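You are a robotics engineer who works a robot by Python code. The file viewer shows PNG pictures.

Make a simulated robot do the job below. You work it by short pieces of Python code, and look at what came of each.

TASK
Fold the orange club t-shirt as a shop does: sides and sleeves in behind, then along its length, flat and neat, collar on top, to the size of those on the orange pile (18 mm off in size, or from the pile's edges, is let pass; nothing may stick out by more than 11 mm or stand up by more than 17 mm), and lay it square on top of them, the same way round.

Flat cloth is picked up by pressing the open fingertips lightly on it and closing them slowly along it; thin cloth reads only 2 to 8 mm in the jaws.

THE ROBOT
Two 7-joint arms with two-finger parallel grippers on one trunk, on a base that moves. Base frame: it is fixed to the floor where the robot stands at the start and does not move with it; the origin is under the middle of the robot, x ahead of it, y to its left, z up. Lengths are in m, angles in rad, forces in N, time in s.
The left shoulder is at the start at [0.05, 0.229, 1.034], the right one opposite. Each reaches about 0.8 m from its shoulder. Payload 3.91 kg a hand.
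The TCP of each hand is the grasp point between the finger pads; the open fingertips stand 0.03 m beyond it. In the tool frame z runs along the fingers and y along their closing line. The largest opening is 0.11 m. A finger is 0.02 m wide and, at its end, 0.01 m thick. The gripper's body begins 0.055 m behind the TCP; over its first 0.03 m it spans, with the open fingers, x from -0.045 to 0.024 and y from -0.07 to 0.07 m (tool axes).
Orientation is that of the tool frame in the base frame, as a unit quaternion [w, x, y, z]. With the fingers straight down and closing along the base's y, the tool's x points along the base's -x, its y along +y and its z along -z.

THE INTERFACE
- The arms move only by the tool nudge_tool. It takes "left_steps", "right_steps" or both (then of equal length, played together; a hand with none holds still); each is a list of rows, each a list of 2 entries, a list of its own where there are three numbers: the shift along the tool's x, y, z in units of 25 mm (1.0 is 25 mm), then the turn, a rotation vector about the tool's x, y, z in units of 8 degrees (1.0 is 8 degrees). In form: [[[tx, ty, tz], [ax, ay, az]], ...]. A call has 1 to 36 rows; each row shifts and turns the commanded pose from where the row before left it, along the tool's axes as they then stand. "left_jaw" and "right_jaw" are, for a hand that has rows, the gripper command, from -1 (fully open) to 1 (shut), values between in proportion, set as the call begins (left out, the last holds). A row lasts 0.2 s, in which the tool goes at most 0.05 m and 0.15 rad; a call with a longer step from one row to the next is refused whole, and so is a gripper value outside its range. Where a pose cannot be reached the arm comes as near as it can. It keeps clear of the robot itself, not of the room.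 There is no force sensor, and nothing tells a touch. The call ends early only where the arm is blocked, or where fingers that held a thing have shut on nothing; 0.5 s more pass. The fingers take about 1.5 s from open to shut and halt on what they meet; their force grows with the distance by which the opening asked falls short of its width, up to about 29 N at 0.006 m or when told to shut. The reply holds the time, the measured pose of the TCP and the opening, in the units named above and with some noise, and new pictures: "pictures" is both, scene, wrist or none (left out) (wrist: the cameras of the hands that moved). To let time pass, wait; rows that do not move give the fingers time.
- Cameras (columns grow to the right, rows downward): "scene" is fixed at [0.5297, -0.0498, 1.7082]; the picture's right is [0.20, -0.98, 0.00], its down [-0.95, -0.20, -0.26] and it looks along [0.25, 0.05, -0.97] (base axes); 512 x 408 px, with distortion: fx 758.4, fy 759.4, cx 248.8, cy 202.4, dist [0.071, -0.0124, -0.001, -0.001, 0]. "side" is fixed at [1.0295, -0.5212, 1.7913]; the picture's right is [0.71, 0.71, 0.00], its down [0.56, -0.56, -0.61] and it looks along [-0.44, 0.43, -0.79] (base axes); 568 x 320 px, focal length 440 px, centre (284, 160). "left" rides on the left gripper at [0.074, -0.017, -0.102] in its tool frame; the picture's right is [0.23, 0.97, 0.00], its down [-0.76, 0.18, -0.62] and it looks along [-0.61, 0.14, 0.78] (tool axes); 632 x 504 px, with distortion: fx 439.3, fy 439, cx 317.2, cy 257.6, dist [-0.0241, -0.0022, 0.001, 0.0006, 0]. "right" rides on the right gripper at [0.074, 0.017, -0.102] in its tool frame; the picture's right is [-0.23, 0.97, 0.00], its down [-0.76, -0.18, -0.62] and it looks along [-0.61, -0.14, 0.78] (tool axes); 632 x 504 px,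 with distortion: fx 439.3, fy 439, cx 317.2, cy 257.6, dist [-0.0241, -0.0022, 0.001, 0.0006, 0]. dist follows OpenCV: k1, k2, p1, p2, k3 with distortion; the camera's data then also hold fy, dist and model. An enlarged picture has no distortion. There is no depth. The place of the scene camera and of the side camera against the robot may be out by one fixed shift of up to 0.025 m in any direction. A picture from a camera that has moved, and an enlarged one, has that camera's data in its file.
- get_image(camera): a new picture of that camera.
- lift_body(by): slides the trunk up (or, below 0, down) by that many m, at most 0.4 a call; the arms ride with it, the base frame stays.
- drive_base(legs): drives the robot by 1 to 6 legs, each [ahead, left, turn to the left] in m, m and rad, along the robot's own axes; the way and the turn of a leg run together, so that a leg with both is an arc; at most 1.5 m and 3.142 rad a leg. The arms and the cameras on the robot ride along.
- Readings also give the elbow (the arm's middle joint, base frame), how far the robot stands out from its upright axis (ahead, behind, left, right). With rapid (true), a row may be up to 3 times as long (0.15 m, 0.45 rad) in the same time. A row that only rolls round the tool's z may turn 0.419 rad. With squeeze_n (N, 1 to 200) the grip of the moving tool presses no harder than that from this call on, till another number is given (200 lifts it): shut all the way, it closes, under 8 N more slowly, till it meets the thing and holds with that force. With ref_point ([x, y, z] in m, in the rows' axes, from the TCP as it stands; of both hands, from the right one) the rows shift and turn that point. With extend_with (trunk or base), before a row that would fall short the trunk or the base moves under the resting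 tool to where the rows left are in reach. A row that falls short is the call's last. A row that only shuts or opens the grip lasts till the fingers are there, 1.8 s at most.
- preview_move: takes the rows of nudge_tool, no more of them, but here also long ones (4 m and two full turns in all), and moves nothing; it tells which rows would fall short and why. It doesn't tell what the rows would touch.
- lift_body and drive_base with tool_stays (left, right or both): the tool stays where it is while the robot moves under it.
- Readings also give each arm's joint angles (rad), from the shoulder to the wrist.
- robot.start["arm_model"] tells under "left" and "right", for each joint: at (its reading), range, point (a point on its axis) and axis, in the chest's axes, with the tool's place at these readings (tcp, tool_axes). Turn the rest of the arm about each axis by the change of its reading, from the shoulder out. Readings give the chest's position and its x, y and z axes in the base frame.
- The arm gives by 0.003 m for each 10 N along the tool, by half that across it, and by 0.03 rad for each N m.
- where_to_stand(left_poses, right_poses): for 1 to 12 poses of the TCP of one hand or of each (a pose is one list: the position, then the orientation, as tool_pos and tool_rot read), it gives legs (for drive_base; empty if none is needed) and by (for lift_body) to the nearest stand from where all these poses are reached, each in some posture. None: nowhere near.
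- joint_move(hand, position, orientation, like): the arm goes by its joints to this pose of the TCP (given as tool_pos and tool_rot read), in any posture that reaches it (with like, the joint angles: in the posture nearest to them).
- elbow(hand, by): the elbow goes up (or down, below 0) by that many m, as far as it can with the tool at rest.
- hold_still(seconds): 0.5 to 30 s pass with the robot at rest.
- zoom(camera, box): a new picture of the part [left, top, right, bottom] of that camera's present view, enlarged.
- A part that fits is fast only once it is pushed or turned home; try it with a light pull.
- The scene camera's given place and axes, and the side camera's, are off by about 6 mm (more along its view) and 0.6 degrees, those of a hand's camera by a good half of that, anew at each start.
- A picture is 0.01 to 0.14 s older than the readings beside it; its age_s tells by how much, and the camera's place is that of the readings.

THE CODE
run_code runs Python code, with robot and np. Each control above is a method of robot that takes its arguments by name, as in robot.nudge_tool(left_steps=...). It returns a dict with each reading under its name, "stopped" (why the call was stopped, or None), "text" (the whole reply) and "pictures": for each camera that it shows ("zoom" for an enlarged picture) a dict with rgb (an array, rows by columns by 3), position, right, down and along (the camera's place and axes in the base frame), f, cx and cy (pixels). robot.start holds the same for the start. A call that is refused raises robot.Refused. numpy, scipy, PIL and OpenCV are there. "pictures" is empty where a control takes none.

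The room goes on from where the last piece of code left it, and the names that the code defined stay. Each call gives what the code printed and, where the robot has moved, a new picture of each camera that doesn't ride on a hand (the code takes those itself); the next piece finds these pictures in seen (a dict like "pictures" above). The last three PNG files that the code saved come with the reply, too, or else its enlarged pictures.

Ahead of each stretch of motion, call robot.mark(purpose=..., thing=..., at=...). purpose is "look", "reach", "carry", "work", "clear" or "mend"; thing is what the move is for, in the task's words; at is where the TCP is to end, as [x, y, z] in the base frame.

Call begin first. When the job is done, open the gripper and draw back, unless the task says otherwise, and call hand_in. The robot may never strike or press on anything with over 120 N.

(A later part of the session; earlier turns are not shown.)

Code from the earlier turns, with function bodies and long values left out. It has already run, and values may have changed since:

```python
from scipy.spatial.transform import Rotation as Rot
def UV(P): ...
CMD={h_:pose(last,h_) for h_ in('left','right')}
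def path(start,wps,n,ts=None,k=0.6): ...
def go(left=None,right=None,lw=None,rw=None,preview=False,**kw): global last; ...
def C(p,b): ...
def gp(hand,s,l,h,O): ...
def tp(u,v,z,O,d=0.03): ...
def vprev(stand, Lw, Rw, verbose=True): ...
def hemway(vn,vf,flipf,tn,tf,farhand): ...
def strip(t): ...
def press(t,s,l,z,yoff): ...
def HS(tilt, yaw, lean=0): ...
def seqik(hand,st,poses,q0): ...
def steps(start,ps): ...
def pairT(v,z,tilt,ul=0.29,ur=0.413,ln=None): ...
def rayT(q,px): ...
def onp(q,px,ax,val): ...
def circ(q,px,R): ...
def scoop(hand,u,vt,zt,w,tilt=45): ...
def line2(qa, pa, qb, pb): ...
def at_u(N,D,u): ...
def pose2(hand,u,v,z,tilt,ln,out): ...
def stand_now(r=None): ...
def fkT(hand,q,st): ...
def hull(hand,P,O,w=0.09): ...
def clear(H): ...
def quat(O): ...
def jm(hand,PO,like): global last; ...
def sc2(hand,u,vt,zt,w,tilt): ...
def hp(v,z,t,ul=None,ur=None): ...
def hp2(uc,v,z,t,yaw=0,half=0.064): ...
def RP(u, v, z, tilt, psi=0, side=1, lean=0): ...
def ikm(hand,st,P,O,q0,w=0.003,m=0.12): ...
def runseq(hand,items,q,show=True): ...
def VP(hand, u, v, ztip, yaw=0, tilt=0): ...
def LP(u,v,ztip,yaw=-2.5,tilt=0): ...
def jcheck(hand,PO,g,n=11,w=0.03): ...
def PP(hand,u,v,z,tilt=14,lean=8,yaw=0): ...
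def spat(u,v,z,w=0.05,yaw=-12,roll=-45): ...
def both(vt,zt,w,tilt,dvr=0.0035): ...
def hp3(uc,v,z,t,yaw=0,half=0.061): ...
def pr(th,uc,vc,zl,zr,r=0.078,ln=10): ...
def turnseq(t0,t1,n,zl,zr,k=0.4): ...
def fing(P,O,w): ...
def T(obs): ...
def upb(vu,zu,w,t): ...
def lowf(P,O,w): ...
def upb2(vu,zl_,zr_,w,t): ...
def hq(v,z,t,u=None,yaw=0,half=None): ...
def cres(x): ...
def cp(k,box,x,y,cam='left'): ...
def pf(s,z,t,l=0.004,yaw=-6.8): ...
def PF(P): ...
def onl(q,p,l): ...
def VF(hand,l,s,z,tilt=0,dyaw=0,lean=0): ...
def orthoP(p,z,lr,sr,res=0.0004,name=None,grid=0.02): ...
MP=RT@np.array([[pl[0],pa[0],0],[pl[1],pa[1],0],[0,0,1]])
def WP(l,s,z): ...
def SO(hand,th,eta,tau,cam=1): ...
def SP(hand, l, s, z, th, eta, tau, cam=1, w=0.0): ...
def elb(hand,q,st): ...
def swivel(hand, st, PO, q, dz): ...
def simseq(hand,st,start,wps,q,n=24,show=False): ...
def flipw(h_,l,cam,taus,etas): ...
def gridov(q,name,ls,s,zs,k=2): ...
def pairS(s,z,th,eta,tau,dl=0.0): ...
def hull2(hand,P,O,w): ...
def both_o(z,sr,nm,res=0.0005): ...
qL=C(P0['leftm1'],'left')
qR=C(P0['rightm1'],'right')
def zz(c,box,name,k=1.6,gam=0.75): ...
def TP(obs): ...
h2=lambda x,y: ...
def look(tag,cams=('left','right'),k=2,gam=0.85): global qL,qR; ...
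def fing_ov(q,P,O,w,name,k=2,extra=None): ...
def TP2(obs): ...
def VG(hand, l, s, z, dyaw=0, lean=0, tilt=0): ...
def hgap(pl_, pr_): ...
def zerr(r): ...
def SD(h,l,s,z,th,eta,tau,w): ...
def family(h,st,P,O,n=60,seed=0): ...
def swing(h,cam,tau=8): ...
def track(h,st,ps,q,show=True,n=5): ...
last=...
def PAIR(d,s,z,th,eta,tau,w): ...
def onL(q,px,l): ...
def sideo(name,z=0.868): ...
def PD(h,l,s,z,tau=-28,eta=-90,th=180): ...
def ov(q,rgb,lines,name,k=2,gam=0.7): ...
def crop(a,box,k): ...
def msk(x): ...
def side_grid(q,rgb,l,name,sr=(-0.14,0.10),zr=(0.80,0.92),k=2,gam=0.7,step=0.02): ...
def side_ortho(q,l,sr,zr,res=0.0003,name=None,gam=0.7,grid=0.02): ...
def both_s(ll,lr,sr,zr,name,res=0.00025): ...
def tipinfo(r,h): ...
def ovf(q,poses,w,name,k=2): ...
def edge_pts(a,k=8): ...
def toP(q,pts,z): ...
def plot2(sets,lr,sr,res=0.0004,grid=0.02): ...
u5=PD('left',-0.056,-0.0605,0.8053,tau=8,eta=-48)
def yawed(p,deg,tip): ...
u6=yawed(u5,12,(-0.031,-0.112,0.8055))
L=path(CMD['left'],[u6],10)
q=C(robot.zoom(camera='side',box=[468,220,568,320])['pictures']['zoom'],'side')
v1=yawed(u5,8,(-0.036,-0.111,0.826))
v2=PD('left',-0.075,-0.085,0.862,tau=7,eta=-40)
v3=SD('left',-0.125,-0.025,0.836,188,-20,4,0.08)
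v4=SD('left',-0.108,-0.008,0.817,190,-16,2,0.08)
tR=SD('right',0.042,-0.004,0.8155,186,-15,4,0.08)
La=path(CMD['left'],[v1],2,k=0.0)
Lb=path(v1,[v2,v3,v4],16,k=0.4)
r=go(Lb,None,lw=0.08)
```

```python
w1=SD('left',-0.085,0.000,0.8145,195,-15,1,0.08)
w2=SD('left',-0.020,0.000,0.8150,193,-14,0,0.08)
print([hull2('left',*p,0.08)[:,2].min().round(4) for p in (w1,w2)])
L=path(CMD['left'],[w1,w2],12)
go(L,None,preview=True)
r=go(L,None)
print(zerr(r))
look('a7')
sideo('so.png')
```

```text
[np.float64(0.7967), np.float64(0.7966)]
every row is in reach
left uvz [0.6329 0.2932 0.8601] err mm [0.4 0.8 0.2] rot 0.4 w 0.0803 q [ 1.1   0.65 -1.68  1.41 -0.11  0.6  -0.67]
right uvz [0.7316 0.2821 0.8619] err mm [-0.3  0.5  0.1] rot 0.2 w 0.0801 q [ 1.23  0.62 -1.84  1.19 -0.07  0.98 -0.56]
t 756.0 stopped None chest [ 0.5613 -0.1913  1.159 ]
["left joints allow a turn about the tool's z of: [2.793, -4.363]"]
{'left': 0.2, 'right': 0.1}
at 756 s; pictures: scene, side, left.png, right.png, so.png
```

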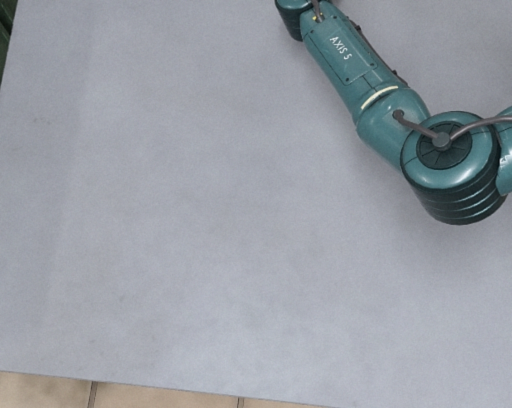

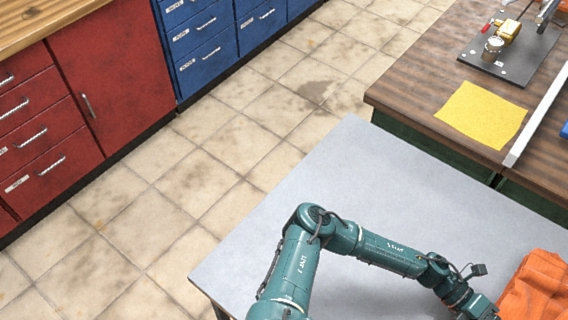

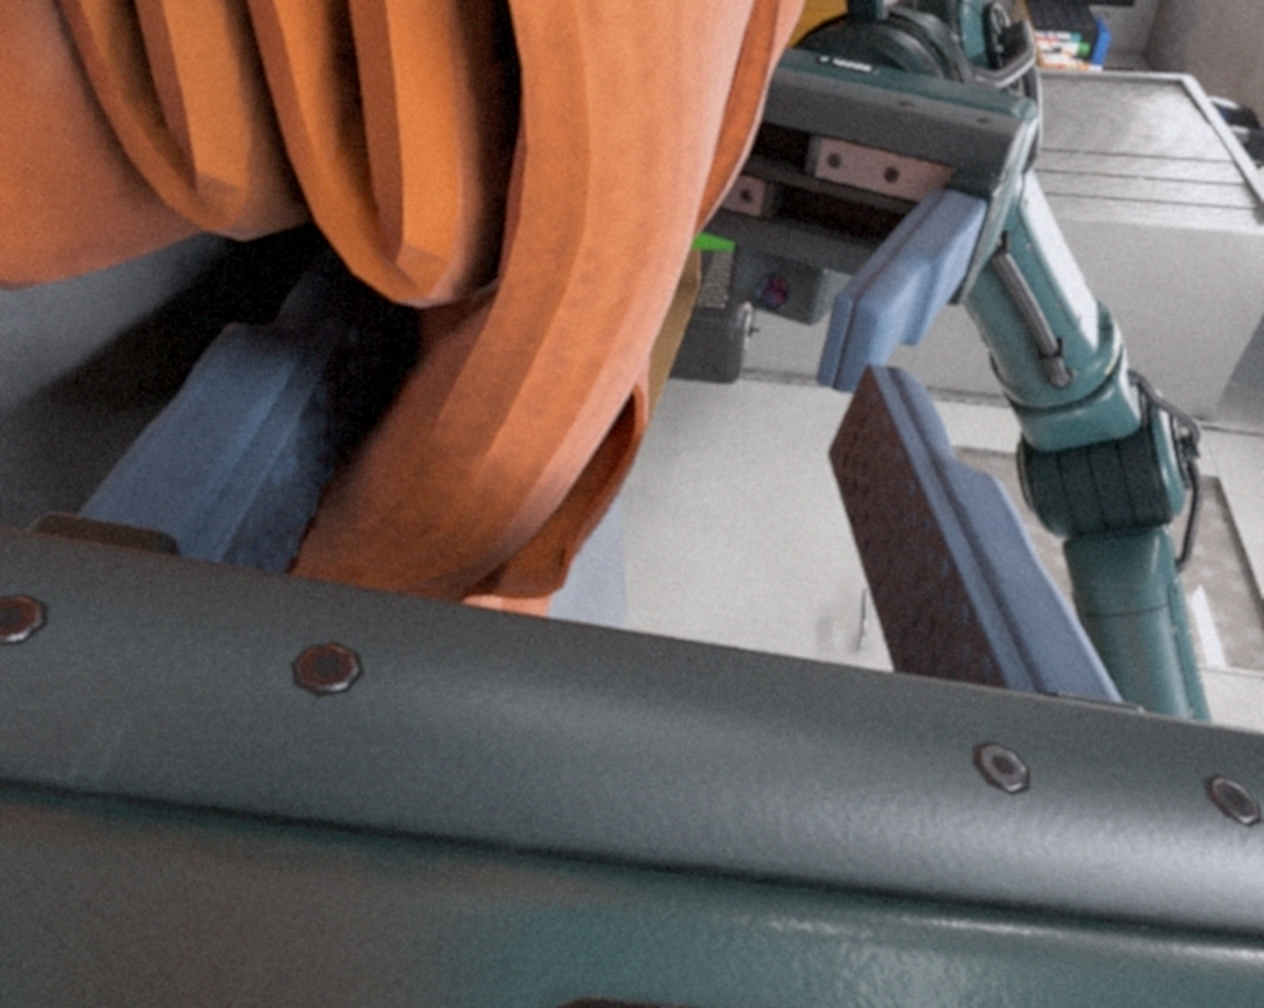

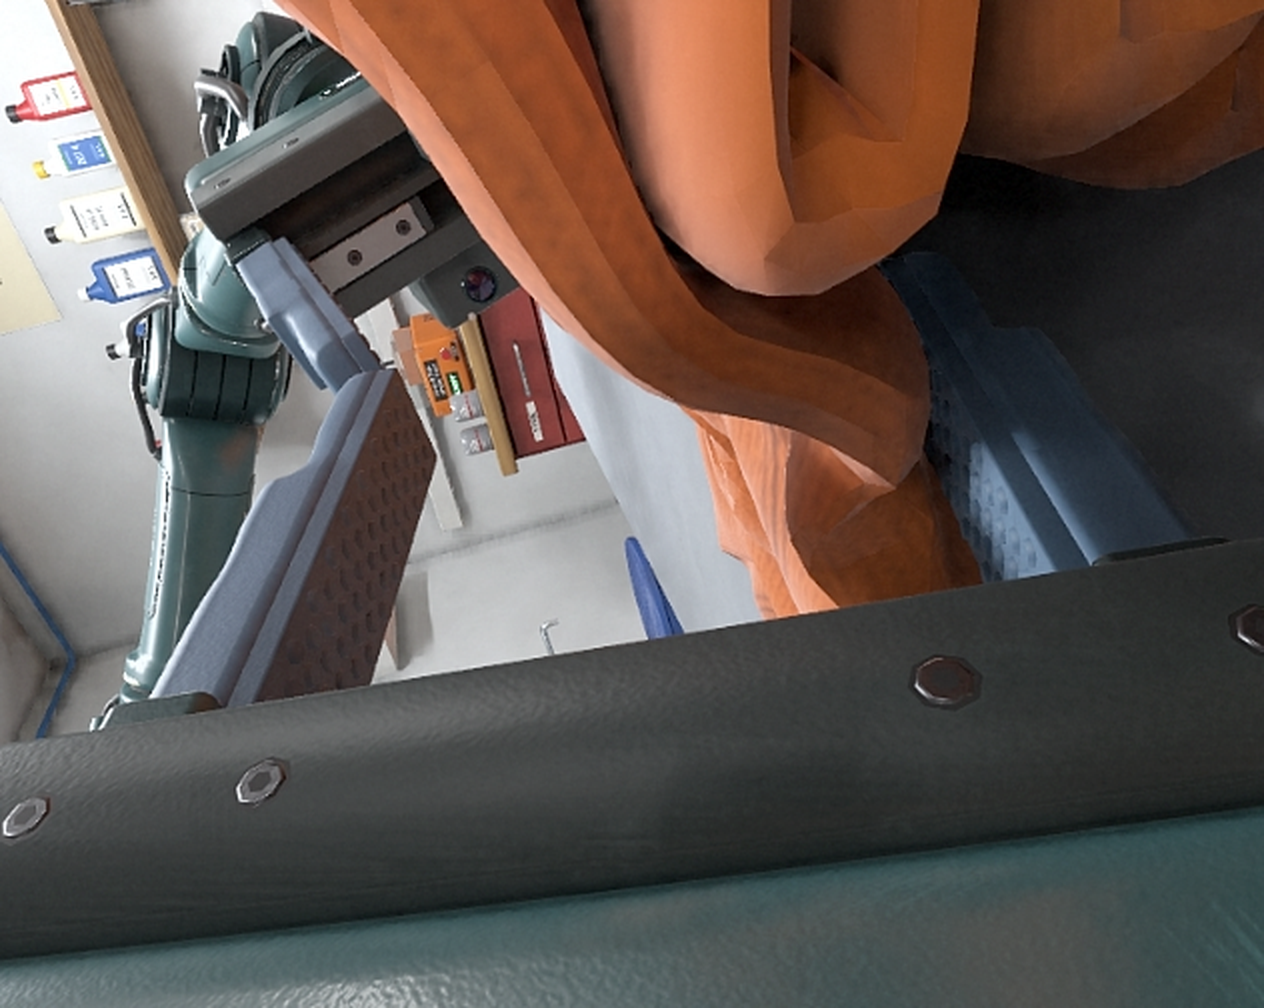

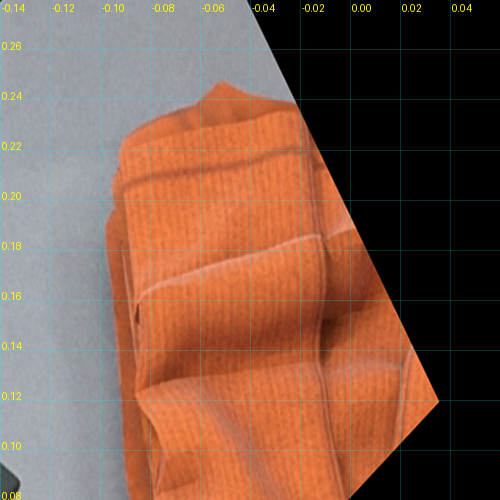

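```python
QF=dict(l=0.015,s=0.025,yaw=4.8)
def Rq():
    a=np.radians(QF['yaw']); return np.array([[np.cos(a),-np.sin(a),0],[np.sin(a),np.cos(a),0],[0,0,1]])
def WQ(x,t,z):
    p=Rq()@np.array([x,t,0.]); return WP(QF['l']+p[0],QF['s']+p[1],z)
def toQ(lsz):
    p=Rq().T@np.array([lsz[0]-QF['l'],lsz[1]-QF['s'],0.]); p[2]=lsz[2]; return p
def BQ(P): return toQ(PF(UV(np.array(P))))
def OQ(h,th,pitch,yaw):
    th,p,yw=np.radians([th,pitch,yaw]); i=1 if h=='left' else -1
    f=np.array([i*np.cos(p)*np.cos(yw),np.cos(p)*np.sin(yw),-np.sin(p)])
    et=np.array([0,np.cos(th),np.sin(th)]); en=np.array([0,-np.sin(th),np.cos(th)])
    x=-(et-(et@f)*f); x/=np.linalg.norm(x); y=np.cross(f,x); yb=y if y@en<0 else -y
    M=MP@Rq(); return M@np.c_[x,y,f],M@yb
def SQ(h,x,t,z,th,pitch,yaw,w=0.0,pad='front'):
    # tip of the pad that touches the shirt's front ('front'), of the other pad ('back')
    O,yb=OQ(h,th,pitch,yaw); sg={'front':1,'back':-1,'mid':0}[pad]
    return (WQ(x,t,z)+sg*yb*w/2-O[:,2]*0.03,O)
def tips(h,P,O,w): return [BQ(P+O[:,2]*0.03+sg*O[:,1]*w/2).round(4) for sg in(-1,1)]
for h in('left','right'): print(h,tips(h,*CMD[h],0.08))
XL,XR=-0.036,0.027
def PQ(t,z,th,pitch,yaw,w,pad='front',dx=0): return SQ('left',XL-dx,t,z,th,pitch,yaw,w,pad),SQ('right',XR+dx,t,z,th,pitch,yaw,w,pad)
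wa=0.038
seq=[PQ(-0.029,0.852,178,14,-5,wa),PQ(-0.022,0.880,140,14,-7,wa),PQ(0.024,0.889,100,14,-8,wa,'back')]
opn=PQ(0.024,0.880,100,14,-8,0.11,'back')
for p,w in [(q,wa) for q in seq]+[(opn,0.11)]:
    for h,pp in zip(('left','right'),p):
        H=hull2(h,*pp,w); cam=np.array([toQ(PF(c)) for c in H[-8:]])
        print(h,tips(h,*pp,w),'minz',H[:,2].min().round(3),'cam x',cam[:,0].min().round(3),cam[:,0].max().round(3),'z',cam[:,2].min().round(3))
    print(hgap(*p))
L=path(CMD['left'],[s[0] for s in seq],18); R=path(CMD['right'],[s[1] for s in seq],18)
go(L+[opn[0]],R+[opn[1]],preview=True)
st=stand_now() if stand_now.__code__.co_argcount==0 else stand_now(last)
print(st)
for h,i in(('left',0),('right',1)):
    q=np.array(last[h+'_joint angles'])
    track(h,st,[CMD[h]]+[s[i] for s in seq]+[opn[i]],q)
```

```text
left [array([-0.037, -0.022,  0.815]), array([-0.0191, -0.041 ,  0.8906])]
right [array([ 0.0032, -0.0375,  0.8924]), array([ 0.0245, -0.0312,  0.8155])]
left [array([-0.036, -0.029,  0.852]), array([-0.0267, -0.0277,  0.8888])] minz 0.822 cam x -0.188 -0.14 z 0.859
right [array([ 0.0177, -0.0277,  0.8888]), array([ 0.027, -0.029,  0.852])] minz 0.822 cam x 0.131 0.179 z 0.859
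0.04
left [array([-0.036, -0.022,  0.88 ]), array([-0.026 ,  0.0016,  0.9081])] minz 0.837 cam x -0.198 -0.149 z 0.837
right [array([0.017 , 0.0016, 0.9081]), array([ 0.027, -0.022,  0.88 ])] minz 0.837 cam x 0.14 0.189 z 0.837
0.039
left [array([-0.0428, -0.0128,  0.8825]), array([-0.036,  0.024,  0.889])] minz 0.819 cam x -0.217 -0.166 z 0.819
right [array([0.027, 0.024, 0.889]), array([ 0.0338, -0.0128,  0.8825])] minz 0.819 cam x 0.157 0.208 z 0.819
0.057
left [array([-0.0557, -0.0826,  0.8612]), array([-0.036,  0.024,  0.88 ])] minz 0.804 cam x -0.223 -0.172 z 0.804
right [array([0.027, 0.024, 0.88 ]), array([ 0.0467, -0.0826,  0.8612])] minz 0.804 cam x 0.163 0.214 z 0.804
0.07
every row is in reach
(np.float64(0.561261585661124), np.float64(-0.19132049670947615), np.float64(-11.437912629805595), np.float64(1.159))
     0.0 [ 1.21  0.64 -1.78  1.4  -0.04  0.67 -0.39] elb [0.23 0.17 1.06]
     0.0 [ 1.36  0.59 -1.94  1.33  0.13  0.76  0.21] elb [0.24 0.19 1.1 ]
     0.0 [ 1.42  0.52 -2.1   1.21  0.3   0.87  0.8 ] elb [0.26 0.2  1.11]
     0.0 [ 1.39  0.6  -2.09  1.36  0.3   0.79  0.73] elb [0.24 0.19 1.1 ]
     0.0 [ 1.28  0.54 -1.88  1.01 -0.06  1.2  -0.42] elb [0.99 0.04 1.07]
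     0.0 [ 1.37  0.46 -2.    0.9   0.05  1.3   0.23] elb [0.97 0.06 1.09]
     0.0 [ 1.36  0.34 -2.11  0.68  0.17  1.44  0.87] elb [0.94 0.08 1.09]
     0.0 [ 1.37  0.47 -2.13  0.92  0.15  1.32  0.81] elb [0.97 0.06 1.09]
at 756 s; pictures: scene, side
```

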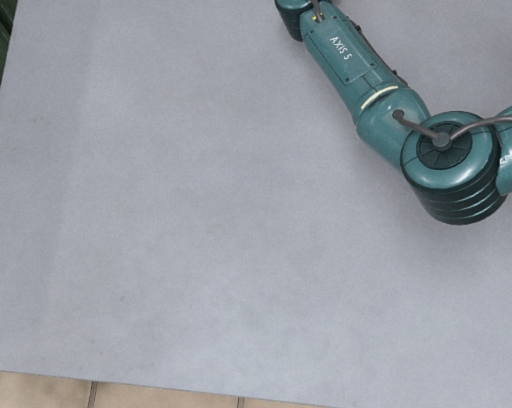

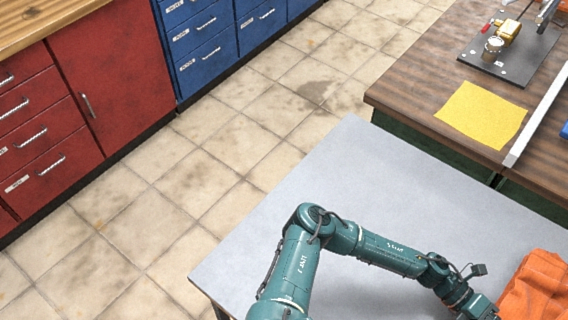

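```python
XL,XR=-0.036,0.026
wa=0.038
seq=[PQ(-0.029,0.852,178,14,0,wa),PQ(-0.023,0.880,138,15,1,wa),PQ(0.024,0.889,94,17,2,wa,'back')]
opn=PQ(0.024,0.877,94,17,2,0.11,'back')
for p,w in [(q,wa) for q in seq]+[(opn,0.11)]:
    for h,pp in zip(('left','right'),p):
        H=hull2(h,*pp,w); print(h,tips(h,*pp,w),'minz',H[:,2].min().round(3))
    print(hgap(*p))
L=path(CMD['left'],[s[0] for s in seq],20,ts=[0.25,0.62,1]); R=path(CMD['right'],[s[1] for s in seq],20,ts=[0.25,0.62,1])
pv=go(L+[opn[0]],R+[opn[1]],preview=True)
assert 'every row' in pv['text']
robot.mark(purpose='mend',thing='orange club t-shirt',at=[float(x) for x in seq[-1][1][0]])
r=go(L,R,lw=wa,rw=wa)
print(zerr(r))
look('a8')
```

```text
left [array([-0.036, -0.029,  0.852]), array([-0.0268, -0.0277,  0.8889])] minz 0.822
right [array([ 0.0168, -0.0277,  0.8889]), array([ 0.026, -0.029,  0.852])] minz 0.822
0.041
left [array([-0.036, -0.023,  0.88 ]), array([-0.029 ,  0.002 ,  0.9078])] minz 0.838
right [array([0.019 , 0.002 , 0.9078]), array([ 0.026, -0.023,  0.88 ])] minz 0.838
0.042
left [array([-0.0355, -0.0139,  0.8863]), array([-0.036,  0.024,  0.889])] minz 0.831
right [array([0.026, 0.024, 0.889]), array([ 0.0255, -0.0139,  0.8863])] minz 0.831
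0.055
left [array([-0.0345, -0.0857,  0.8693]), array([-0.036,  0.024,  0.877])] minz 0.816
right [array([0.026, 0.024, 0.877]), array([ 0.0245, -0.0857,  0.8693])] minz 0.816
0.054
every row is in reach
left uvz [0.6274 0.328  0.8961] err mm [-0.   0.5 -0.3] rot 0.2 w 0.0378 q [ 1.47  0.6  -2.12  1.43  0.43  0.58  0.82]
right uvz [0.746  0.3213 0.8973] err mm [0.  1.  0.9] rot 0.2 w 0.0384 q [ 1.46  0.5  -2.15  1.04  0.22  1.09  0.97]
t 760.6 stopped None chest [ 0.5611 -0.1913  1.1589]
["left joints allow a turn about the tool's z of: [4.712, -2.443]", "right joints allow a turn about the tool's z of: [2.094, -4.363]"]
{'left': -0.3, 'right': 0.9}
at 761 s; pictures: scene, side, left.png, right.png
```

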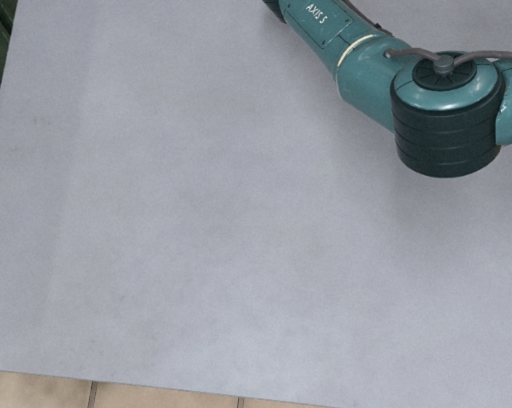

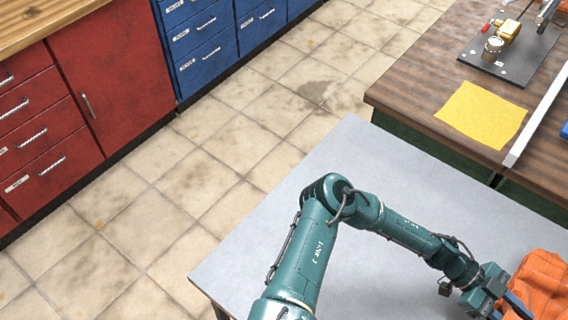

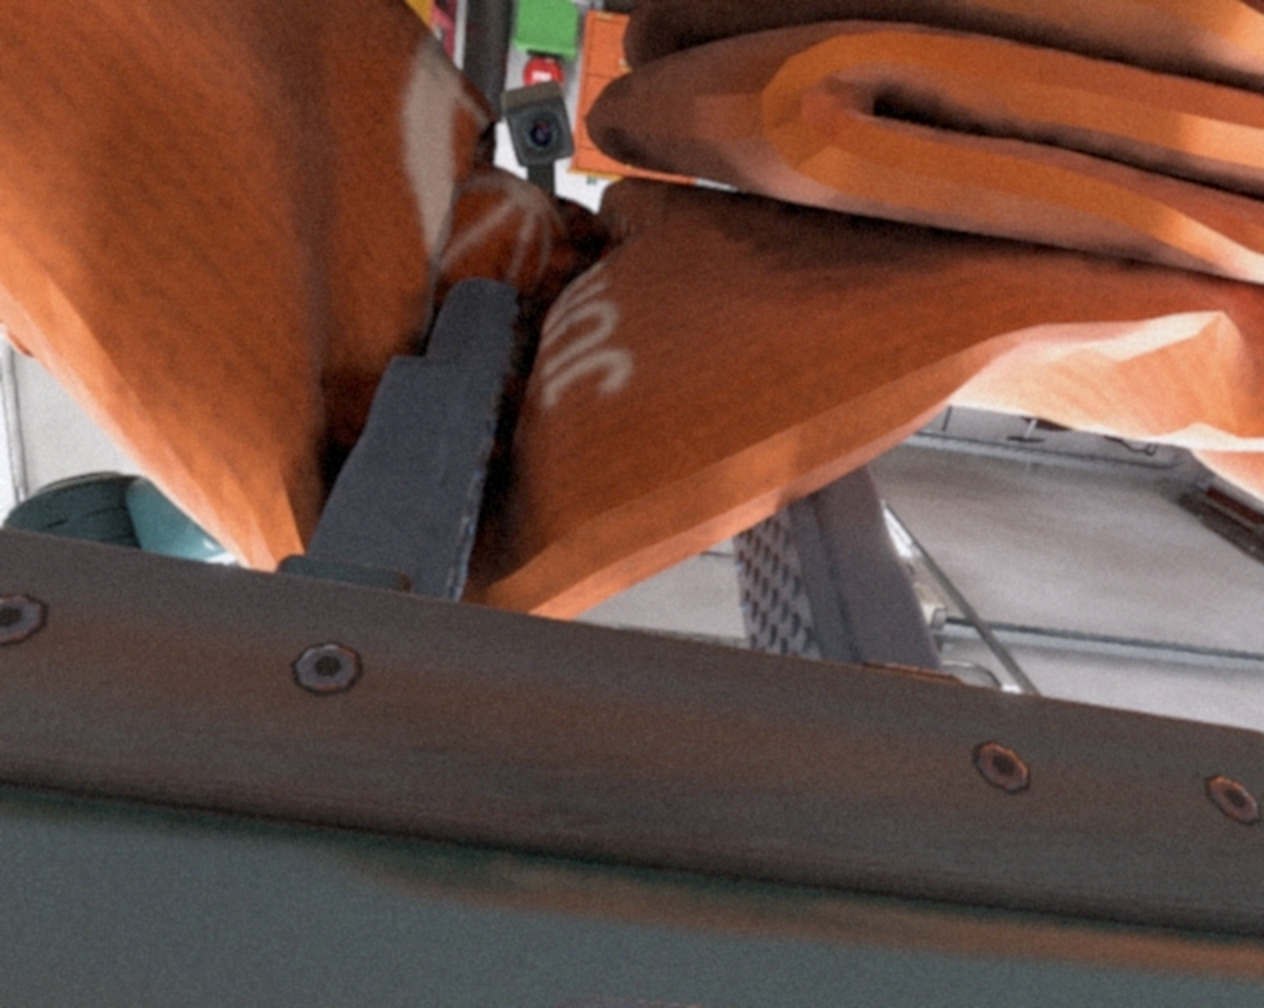

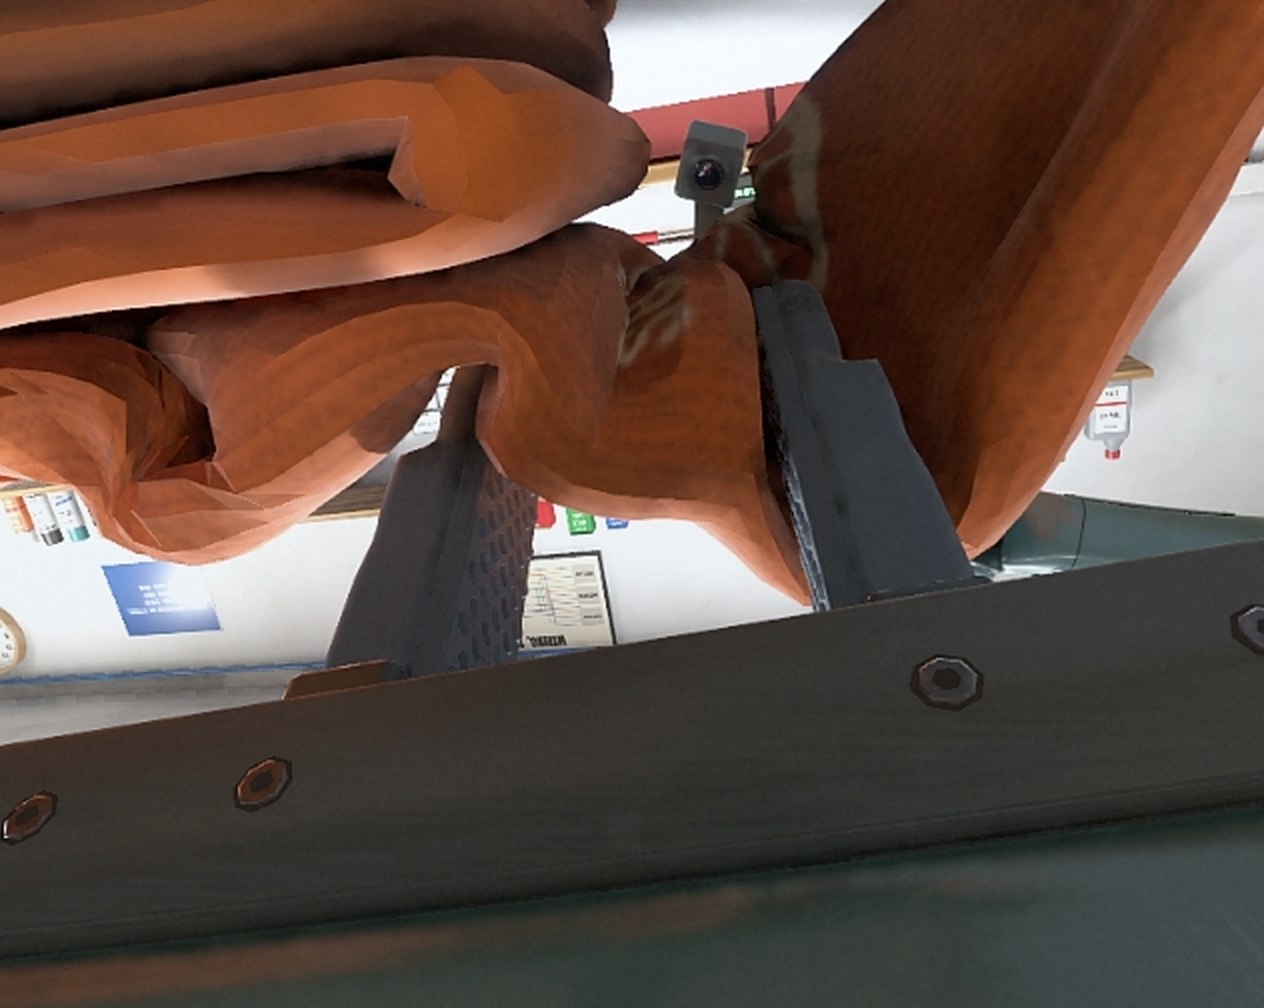

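```python
zL,zR=0.881,0.884
def anch(zl,zr,w,t=0.024,yaw=2): return SQ('left',XL,t,zl,94,17,yaw,w,'back'),SQ('right',XR,t,zr,94,17,yaw,w,'back')
a,b=anch(zL,zR,wa); r=go(path(CMD['left'],[a],3),path(CMD['right'],[b],3)); e=zerr(r); print(zL,zR,e)
base={'left':-0.2,'right':0.6}
for i in range(6):
    dl=0.0 if e['left']-base['left']>0.9 else 0.002; dr=0.0 if e['right']-base['right']>0.9 else 0.002
    if dl==0 and dr==0: break
    zL-=dl; zR-=dr; a,b=anch(zL,zR,wa); r=go([a],[b]); e=zerr(r); print(round(zL,4),round(zR,4),e)
look('a9')
```

```text
left uvz [0.6277 0.3277 0.8883] err mm [ 0.3  0.1 -0.1] rot 0.2 w 0.0378 q [ 1.45  0.59 -2.11  1.41  0.43  0.59  0.81]
right uvz [0.7459 0.3213 0.8913] err mm [-0.1  1.  -0.1] rot 0.3 w 0.0384 q [ 1.44  0.49 -2.15  1.02  0.22  1.09  0.96]
t 761.6 stopped None chest [ 0.5612 -0.1913  1.1589]
["left joints allow a turn about the tool's z of: [4.712, -2.443]", "right joints allow a turn about the tool's z of: [2.094, -4.363]"]
0.881 0.884 {'left': -0.1, 'right': -0.1}
left uvz [0.6277 0.3279 0.8865] err mm [0.2 0.3 0.1] rot 0.2 w 0.0378 q [ 1.45  0.59 -2.11  1.4   0.43  0.59  0.81]
right uvz [0.7459 0.3214 0.8893] err mm [-0.1  1.1 -0.1] rot 0.4 w 0.0384 q [ 1.44  0.49 -2.15  1.02  0.22  1.1   0.96]
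t 762.4 stopped None chest [ 0.5612 -0.1913  1.1589]
["left joints allow a turn about the tool's z of: [4.712, -2.443]", "right joints allow a turn about the tool's z of: [2.094, -4.363]"]
0.879 0.882 {'left': 0.1, 'right': -0.1}
left uvz [0.6276 0.328  0.8844] err mm [ 0.2  0.4 -0. ] rot 0.2 w 0.0378 q [ 1.44  0.59 -2.11  1.4   0.43  0.59  0.8 ]
right uvz [0.7458 0.3212 0.8878] err mm [-0.2  0.9  0.4] rot 0.4 w 0.0384 q [ 1.43  0.48 -2.15  1.01  0.22  1.1   0.96]
t 762.9 stopped None chest [ 0.5612 -0.1913  1.1589]
["left joints allow a turn about the tool's z of: [4.712, -2.443]", "right joints allow a turn about the tool's z of: [2.094, -4.363]"]
0.877 0.88 {'left': -0.0, 'right': 0.4}
left uvz [0.6277 0.3279 0.8823] err mm [ 0.2  0.3 -0.1] rot 0.2 w 0.0378 q [ 1.44  0.58 -2.11  1.4   0.43  0.59  0.8 ]
right uvz [0.7457 0.3215 0.8868] err mm [-0.3  1.2  1.4] rot 0.4 w 0.0384 q [ 1.43  0.48 -2.15  1.01  0.22  1.1   0.95]
t 763.5 stopped None chest [ 0.5611 -0.1915  1.159 ]
["left joints allow a turn about the tool's z of: [4.712, -2.443]", "right joints allow a turn about the tool's z of: [2.094, -4.363]"]
0.875 0.878 {'left': -0.1, 'right': 1.4}
left uvz [0.6277 0.3273 0.8806] err mm [ 0.3 -0.3  0.2] rot 0.2 w 0.0378 q [ 1.43  0.58 -2.11  1.39  0.43  0.59  0.8 ]
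right uvz [0.7457 0.3215 0.8857] err mm [-0.3  1.2  2.3] rot 0.6 w 0.0384 q [ 1.42  0.48 -2.14  1.    0.22  1.1   0.95]
t 764.4 stopped None chest [ 0.561  -0.1917  1.159 ]
["left joints allow a turn about the tool's z of: [4.712, -2.443]", "right joints allow a turn about the tool's z of: [2.094, -4.363]"]
0.873 0.876 {'left': 0.2, 'right': 2.3}
left uvz [0.6275 0.328  0.8787] err mm [0.1 0.4 0.3] rot 0.2 w 0.0378 q [ 1.42  0.58 -2.11  1.38  0.43  0.6   0.8 ]
right uvz [0.7456 0.3215 0.8856] err mm [-0.4  1.2  2.2] rot 0.7 w 0.0384 q [ 1.42  0.48 -2.14  1.    0.22  1.1   0.95]
t 765.2 stopped None chest [ 0.561  -0.1917  1.159 ]
["left joints allow a turn about the tool's z of: [4.712, -2.443]", "right joints allow a turn about the tool's z of: [2.094, -4.363]"]
0.871 0.876 {'left': 0.3, 'right': 2.2}
left uvz [0.6274 0.3279 0.8779] err mm [-0.   0.4  1.5] rot 0.3 w 0.0378 q [ 1.42  0.58 -2.1   1.38  0.43  0.6   0.79]
right uvz [0.7459 0.3206 0.885 ] err mm [-0.1  0.3  1.6] rot 0.3 w 0.0381 q [ 1.42  0.48 -2.14  1.    0.22  1.1   0.95]
t 766.2 stopped None chest [ 0.5611 -0.1919  1.1587]
["left joints allow a turn about the tool's z of: [4.712, -2.443]", "right joints allow a turn about the tool's z of: [2.094, -4.363]"]
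0.869 0.876 {'left': 1.5, 'right': 1.6}
at 766 s; pictures: scene, side, left.png, right.png
```

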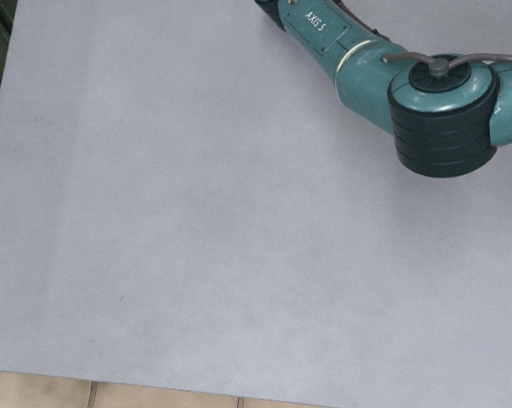

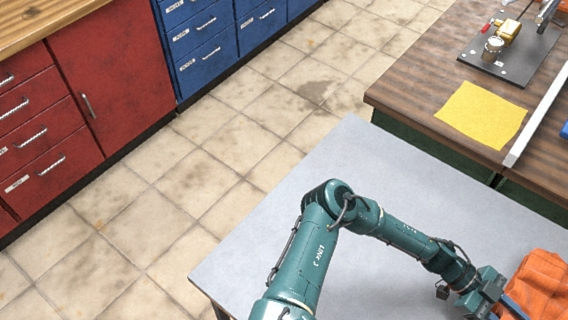

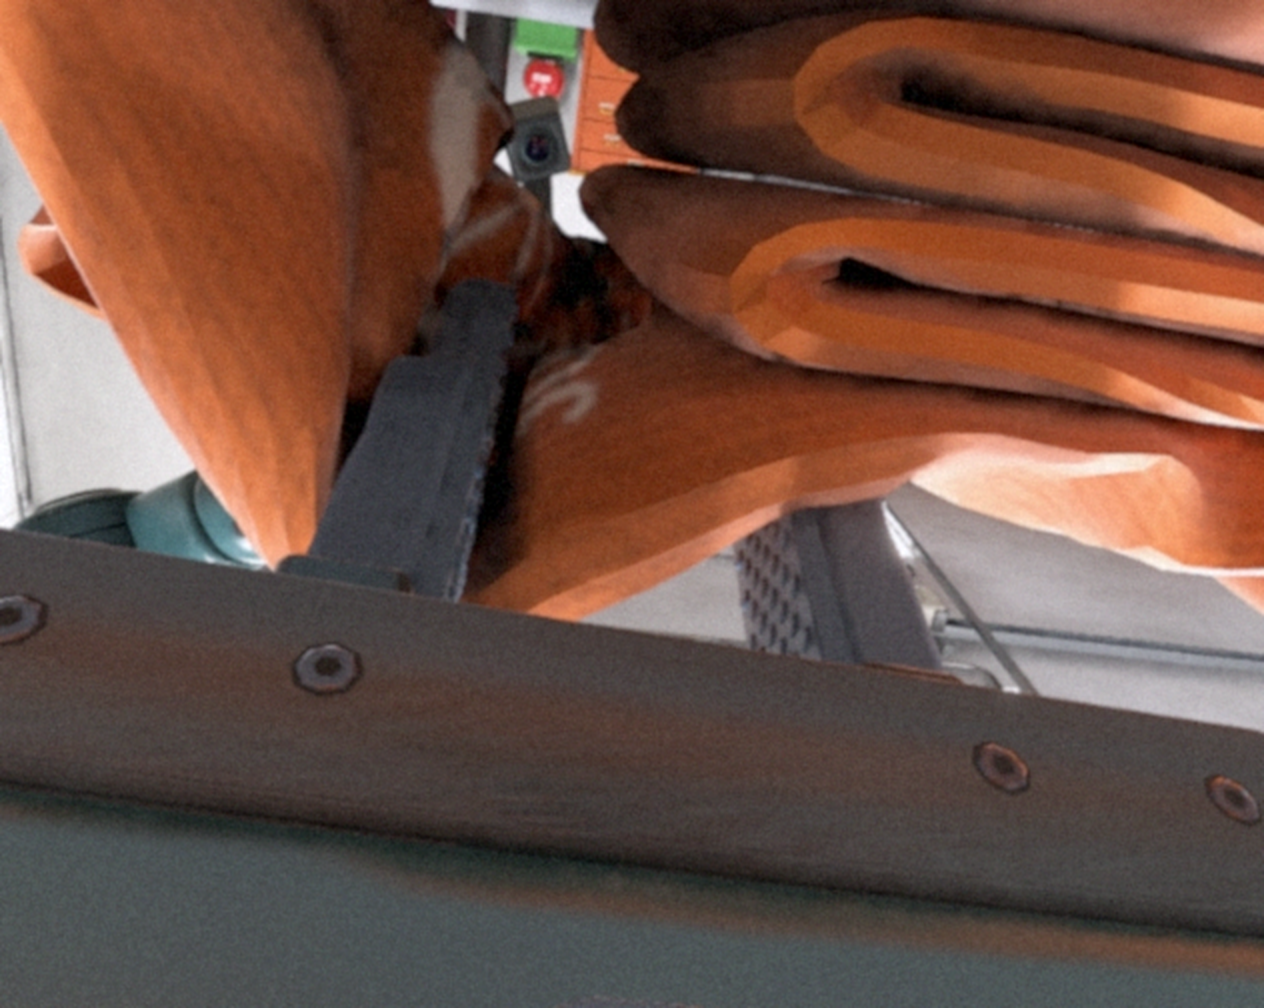

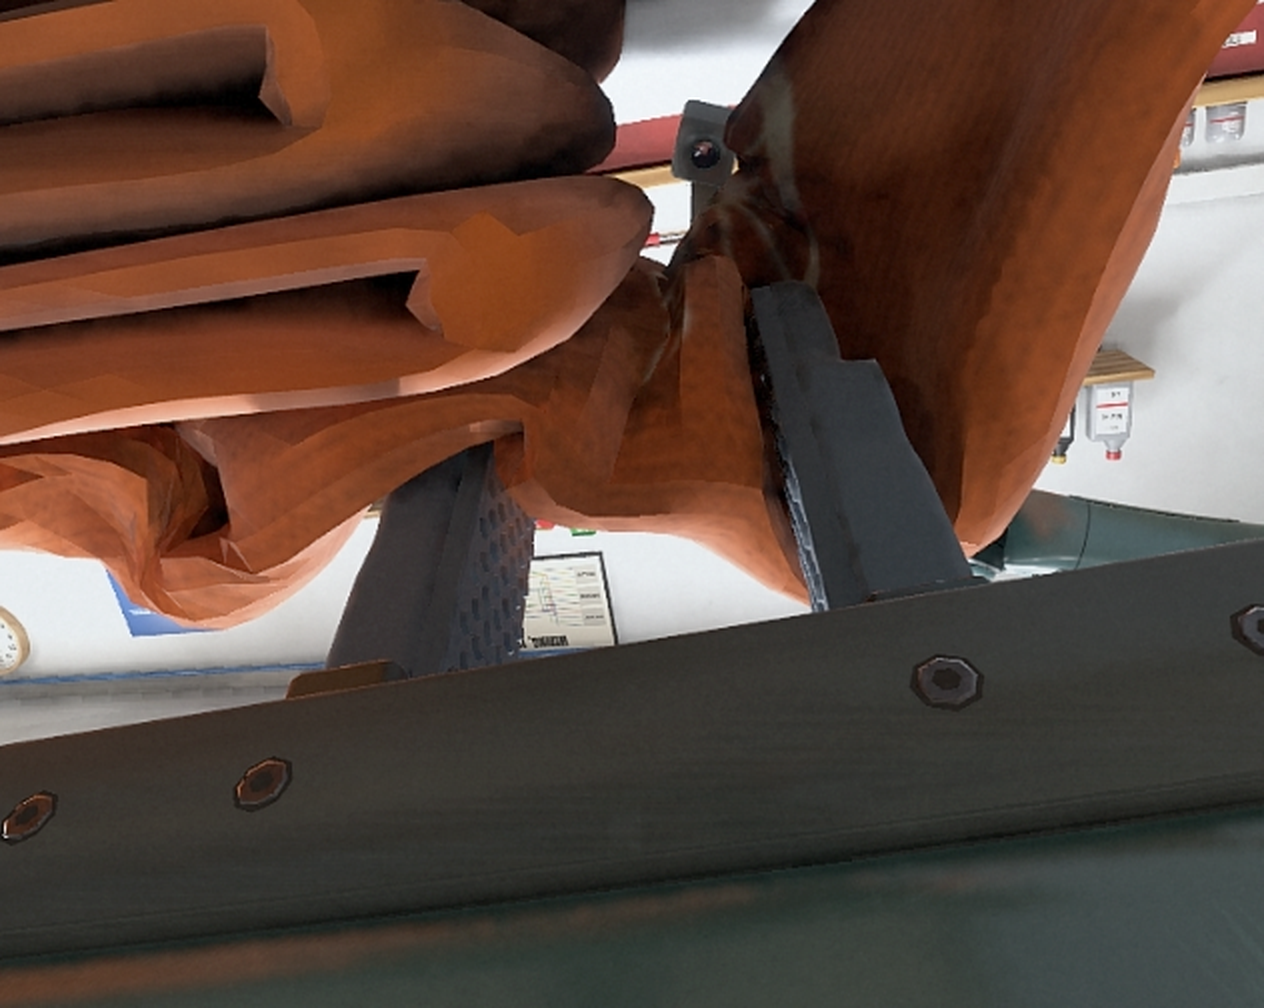

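```python
ws=[0.066,0.081,0.096,0.11,0.11,0.11]
L=[anch(zL,zR,w)[0] for w in ws]; R=[anch(zL,zR,w)[1] for w in ws]
r=go(L,R,lw=0.11,rw=0.11)
print(zerr(r))
look('b0')
sideo('so.png')
```

```text
left uvz [0.6261 0.2914 0.8752] err mm [ 0.4 -0.2  1.3] rot 0.4 w 0.1093 q [ 1.39  0.65 -2.07  1.54  0.43  0.49  0.72]
right uvz [0.7435 0.2846 0.8822] err mm [0.2 0.1 1.3] rot 0.6 w 0.1096 q [ 1.46  0.58 -2.18  1.22  0.23  1.    0.88]
t 767.5 stopped None chest [ 0.5612 -0.1921  1.159 ]
["left joints allow a turn about the tool's z of: [4.712, -2.618]", "right joints allow a turn about the tool's z of: [2.269, -4.538]"]
{'left': 1.3, 'right': 1.3}
at 770 s; pictures: scene, side, left.png, right.png, so.png
```

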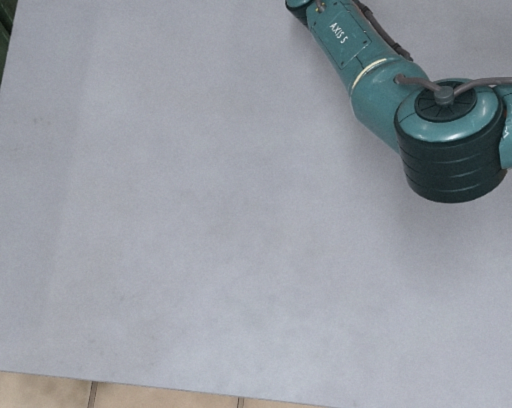

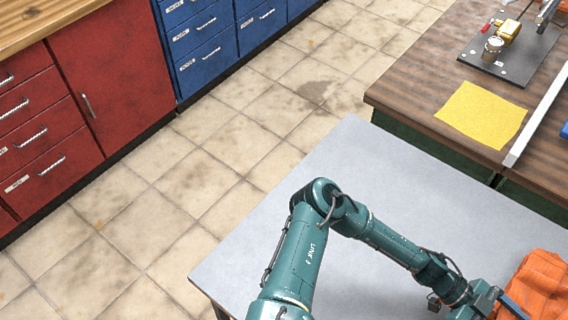

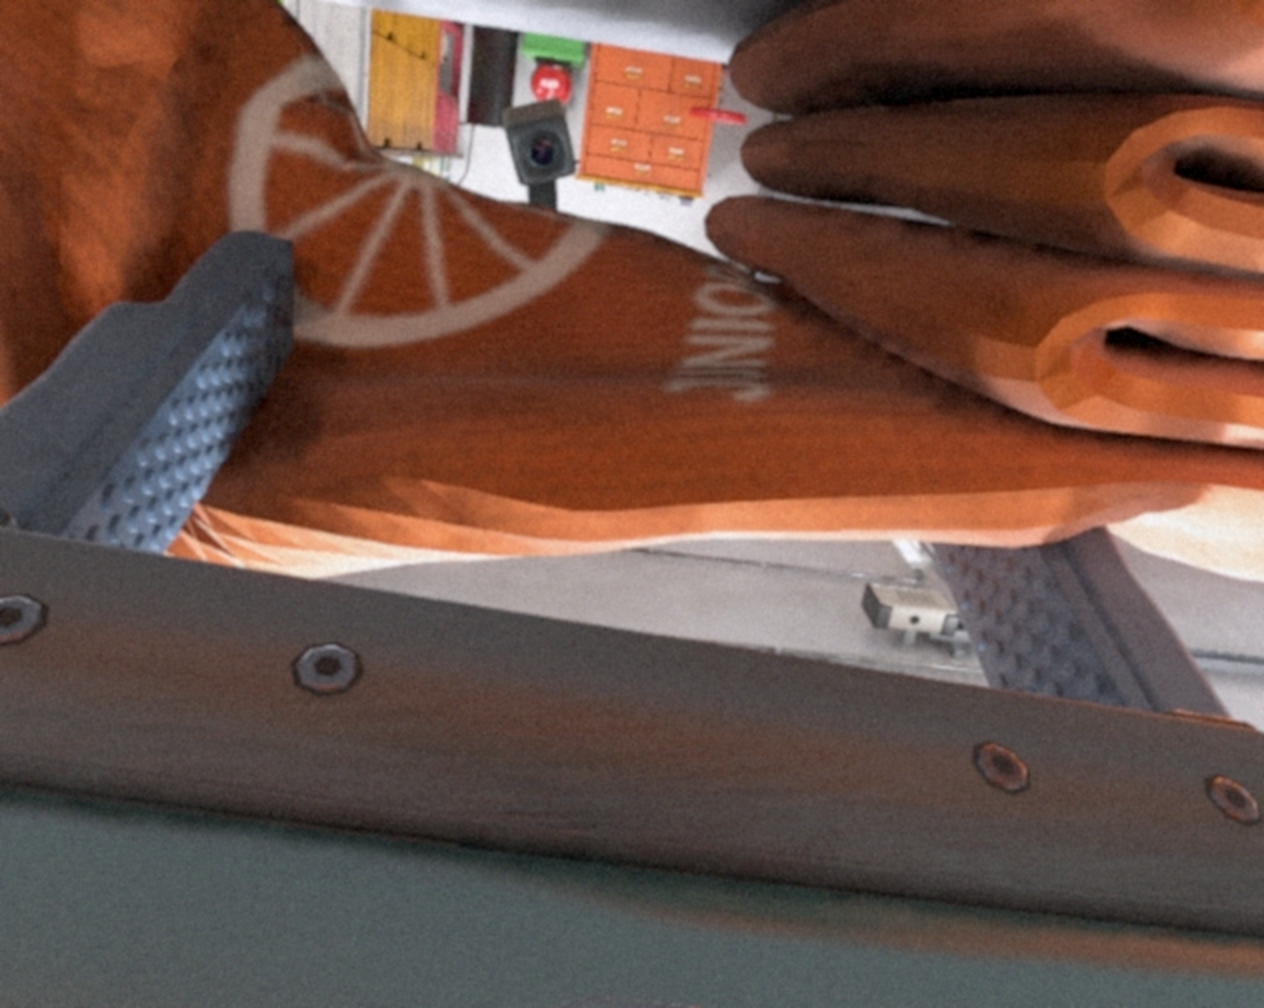

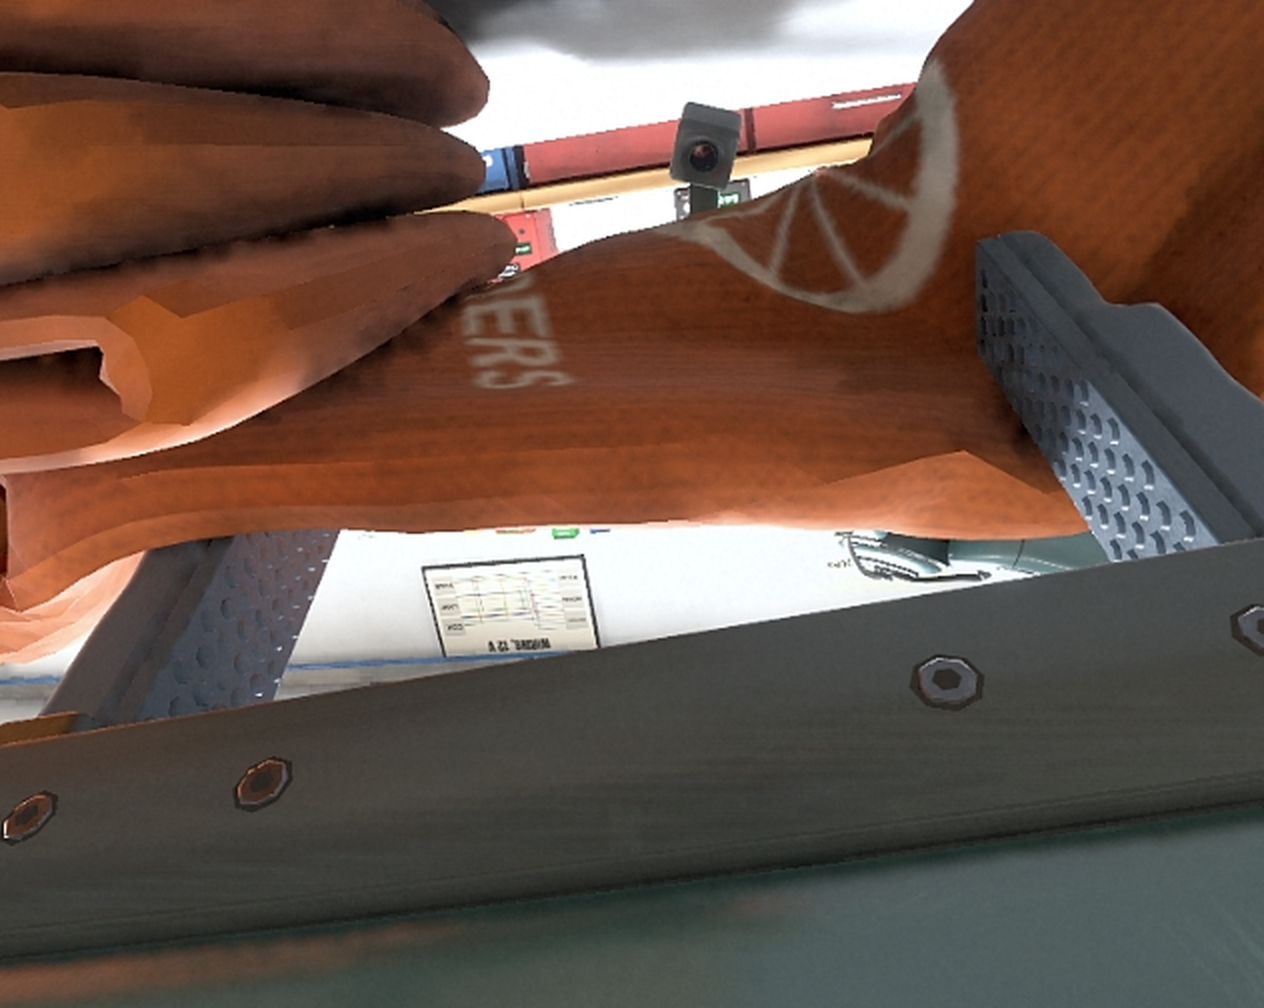

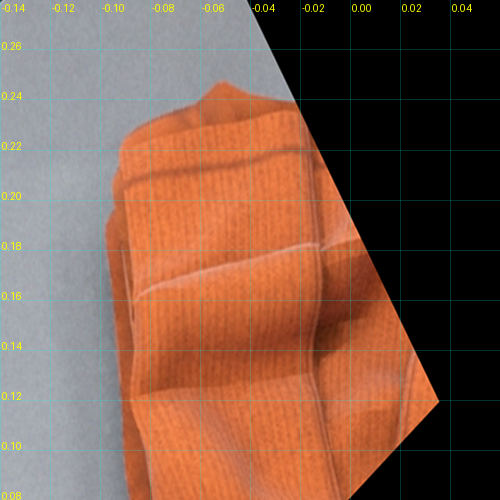

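```python
def rayQ(q,px):
    a,d=rayT(q,px); A=toQ(PF(a)); B=toQ(PF(a+d)); return A,B-A
def onQ(q,px,ax,val):
    a,d=rayQ(q,px); return (a+d*(val-a[ax])/d[ax]).round(4)
print('cams',BQ(qL['position']).round(3),BQ(qR['position']).round(3))
for x in(0.045,0.055,0.065):
    print('J',onQ(qL,h2(715,396),0,-x),' S',onQ(qR,h2(520,388),0,x-0.006))
for x in(0.03,0.04):
    print('ringL',onQ(qL,h2(372,346),0,-x),' ringR',onQ(qR,h2(862,313),0,x-0.006))
for x in(-0.01,0.0):
    print('hubL',onQ(qL,h2(408,168),0,x),' hubR',onQ(qR,h2(808,170),0,x), 'topL',onQ(qL,h2(315,55),0,x),'topR',onQ(qR,h2(935,62),0,x),'botL',onQ(qL,h2(605,228),0,x),'botR',onQ(qR,h2(675,222),0,x))
print('hub',toQ(TP2([(qL,h2(408,168)),(qR,h2(808,170))])[0]))
print('edge at near finger L',[onQ(qL,h2(190,520),1,t) for t in(-0.084,)],'R',[onQ(qR,h2(1085,515),1,t) for t in(-0.084,)])
print('edge at far finger L',[onQ(qL,h2(935,545),1,t) for t in(0.022,)],'R',[onQ(qR,h2(335,530),1,t) for t in(0.022,)])
print('pile nose L',onQ(qL,h2(706,228),0,0.0),'R',onQ(qR,h2(516,240),0,0.0))
for h in('left','right'): print(h,tips(h,*CMD[h],0.11))
```

```text
cams [-0.183 -0.045  0.836] [ 0.173 -0.044  0.84 ]
J [-0.045  -0.0161  0.8681]  S [ 0.039  -0.0117  0.8707]
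J [-0.055  -0.0182  0.8658]  S [ 0.049  -0.0141  0.8684]
J [-0.065  -0.0203  0.8635]  S [ 0.059  -0.0165  0.8662]
ringL [-0.03   -0.0735  0.8703]  ringR [ 0.024  -0.0675  0.8689]
ringL [-0.04   -0.0717  0.868 ]  ringR [ 0.034  -0.0659  0.867 ]
hubL [-0.01   -0.0722  0.8413]  hubR [-0.01   -0.0641  0.8465] topL [-0.01   -0.089   0.8251] topR [-0.01   -0.0885  0.8311] botL [-0.01   -0.0353  0.8468] botR [-0.01   -0.0374  0.8525]
hubL [ 0.     -0.0737  0.8416]  hubR [ 0.     -0.063   0.8462] topL [ 0.     -0.0915  0.8244] topR [ 0.     -0.086   0.8316] botL [ 0.     -0.0348  0.8474] botR [ 0.     -0.0378  0.8518]
hub [-0.03447353 -0.06755224  0.844     ]
edge at near finger L [array([-0.0834, -0.084 ,  0.8819])] R [array([ 0.0751, -0.084 ,  0.8861])]
edge at far finger L [array([-0.0565,  0.022 ,  0.8855])] R [array([0.0452, 0.022 , 0.8887])]
pile nose L [ 0.     -0.0146  0.8446] R [ 0.     -0.0072  0.8508]
left [array([-0.0345, -0.0857,  0.8613]), array([-0.036,  0.024,  0.869])]
right [array([0.026, 0.024, 0.876]), array([ 0.0245, -0.0857,  0.8683])]
at 770 s; pictures: none, as the robot has not moved
```

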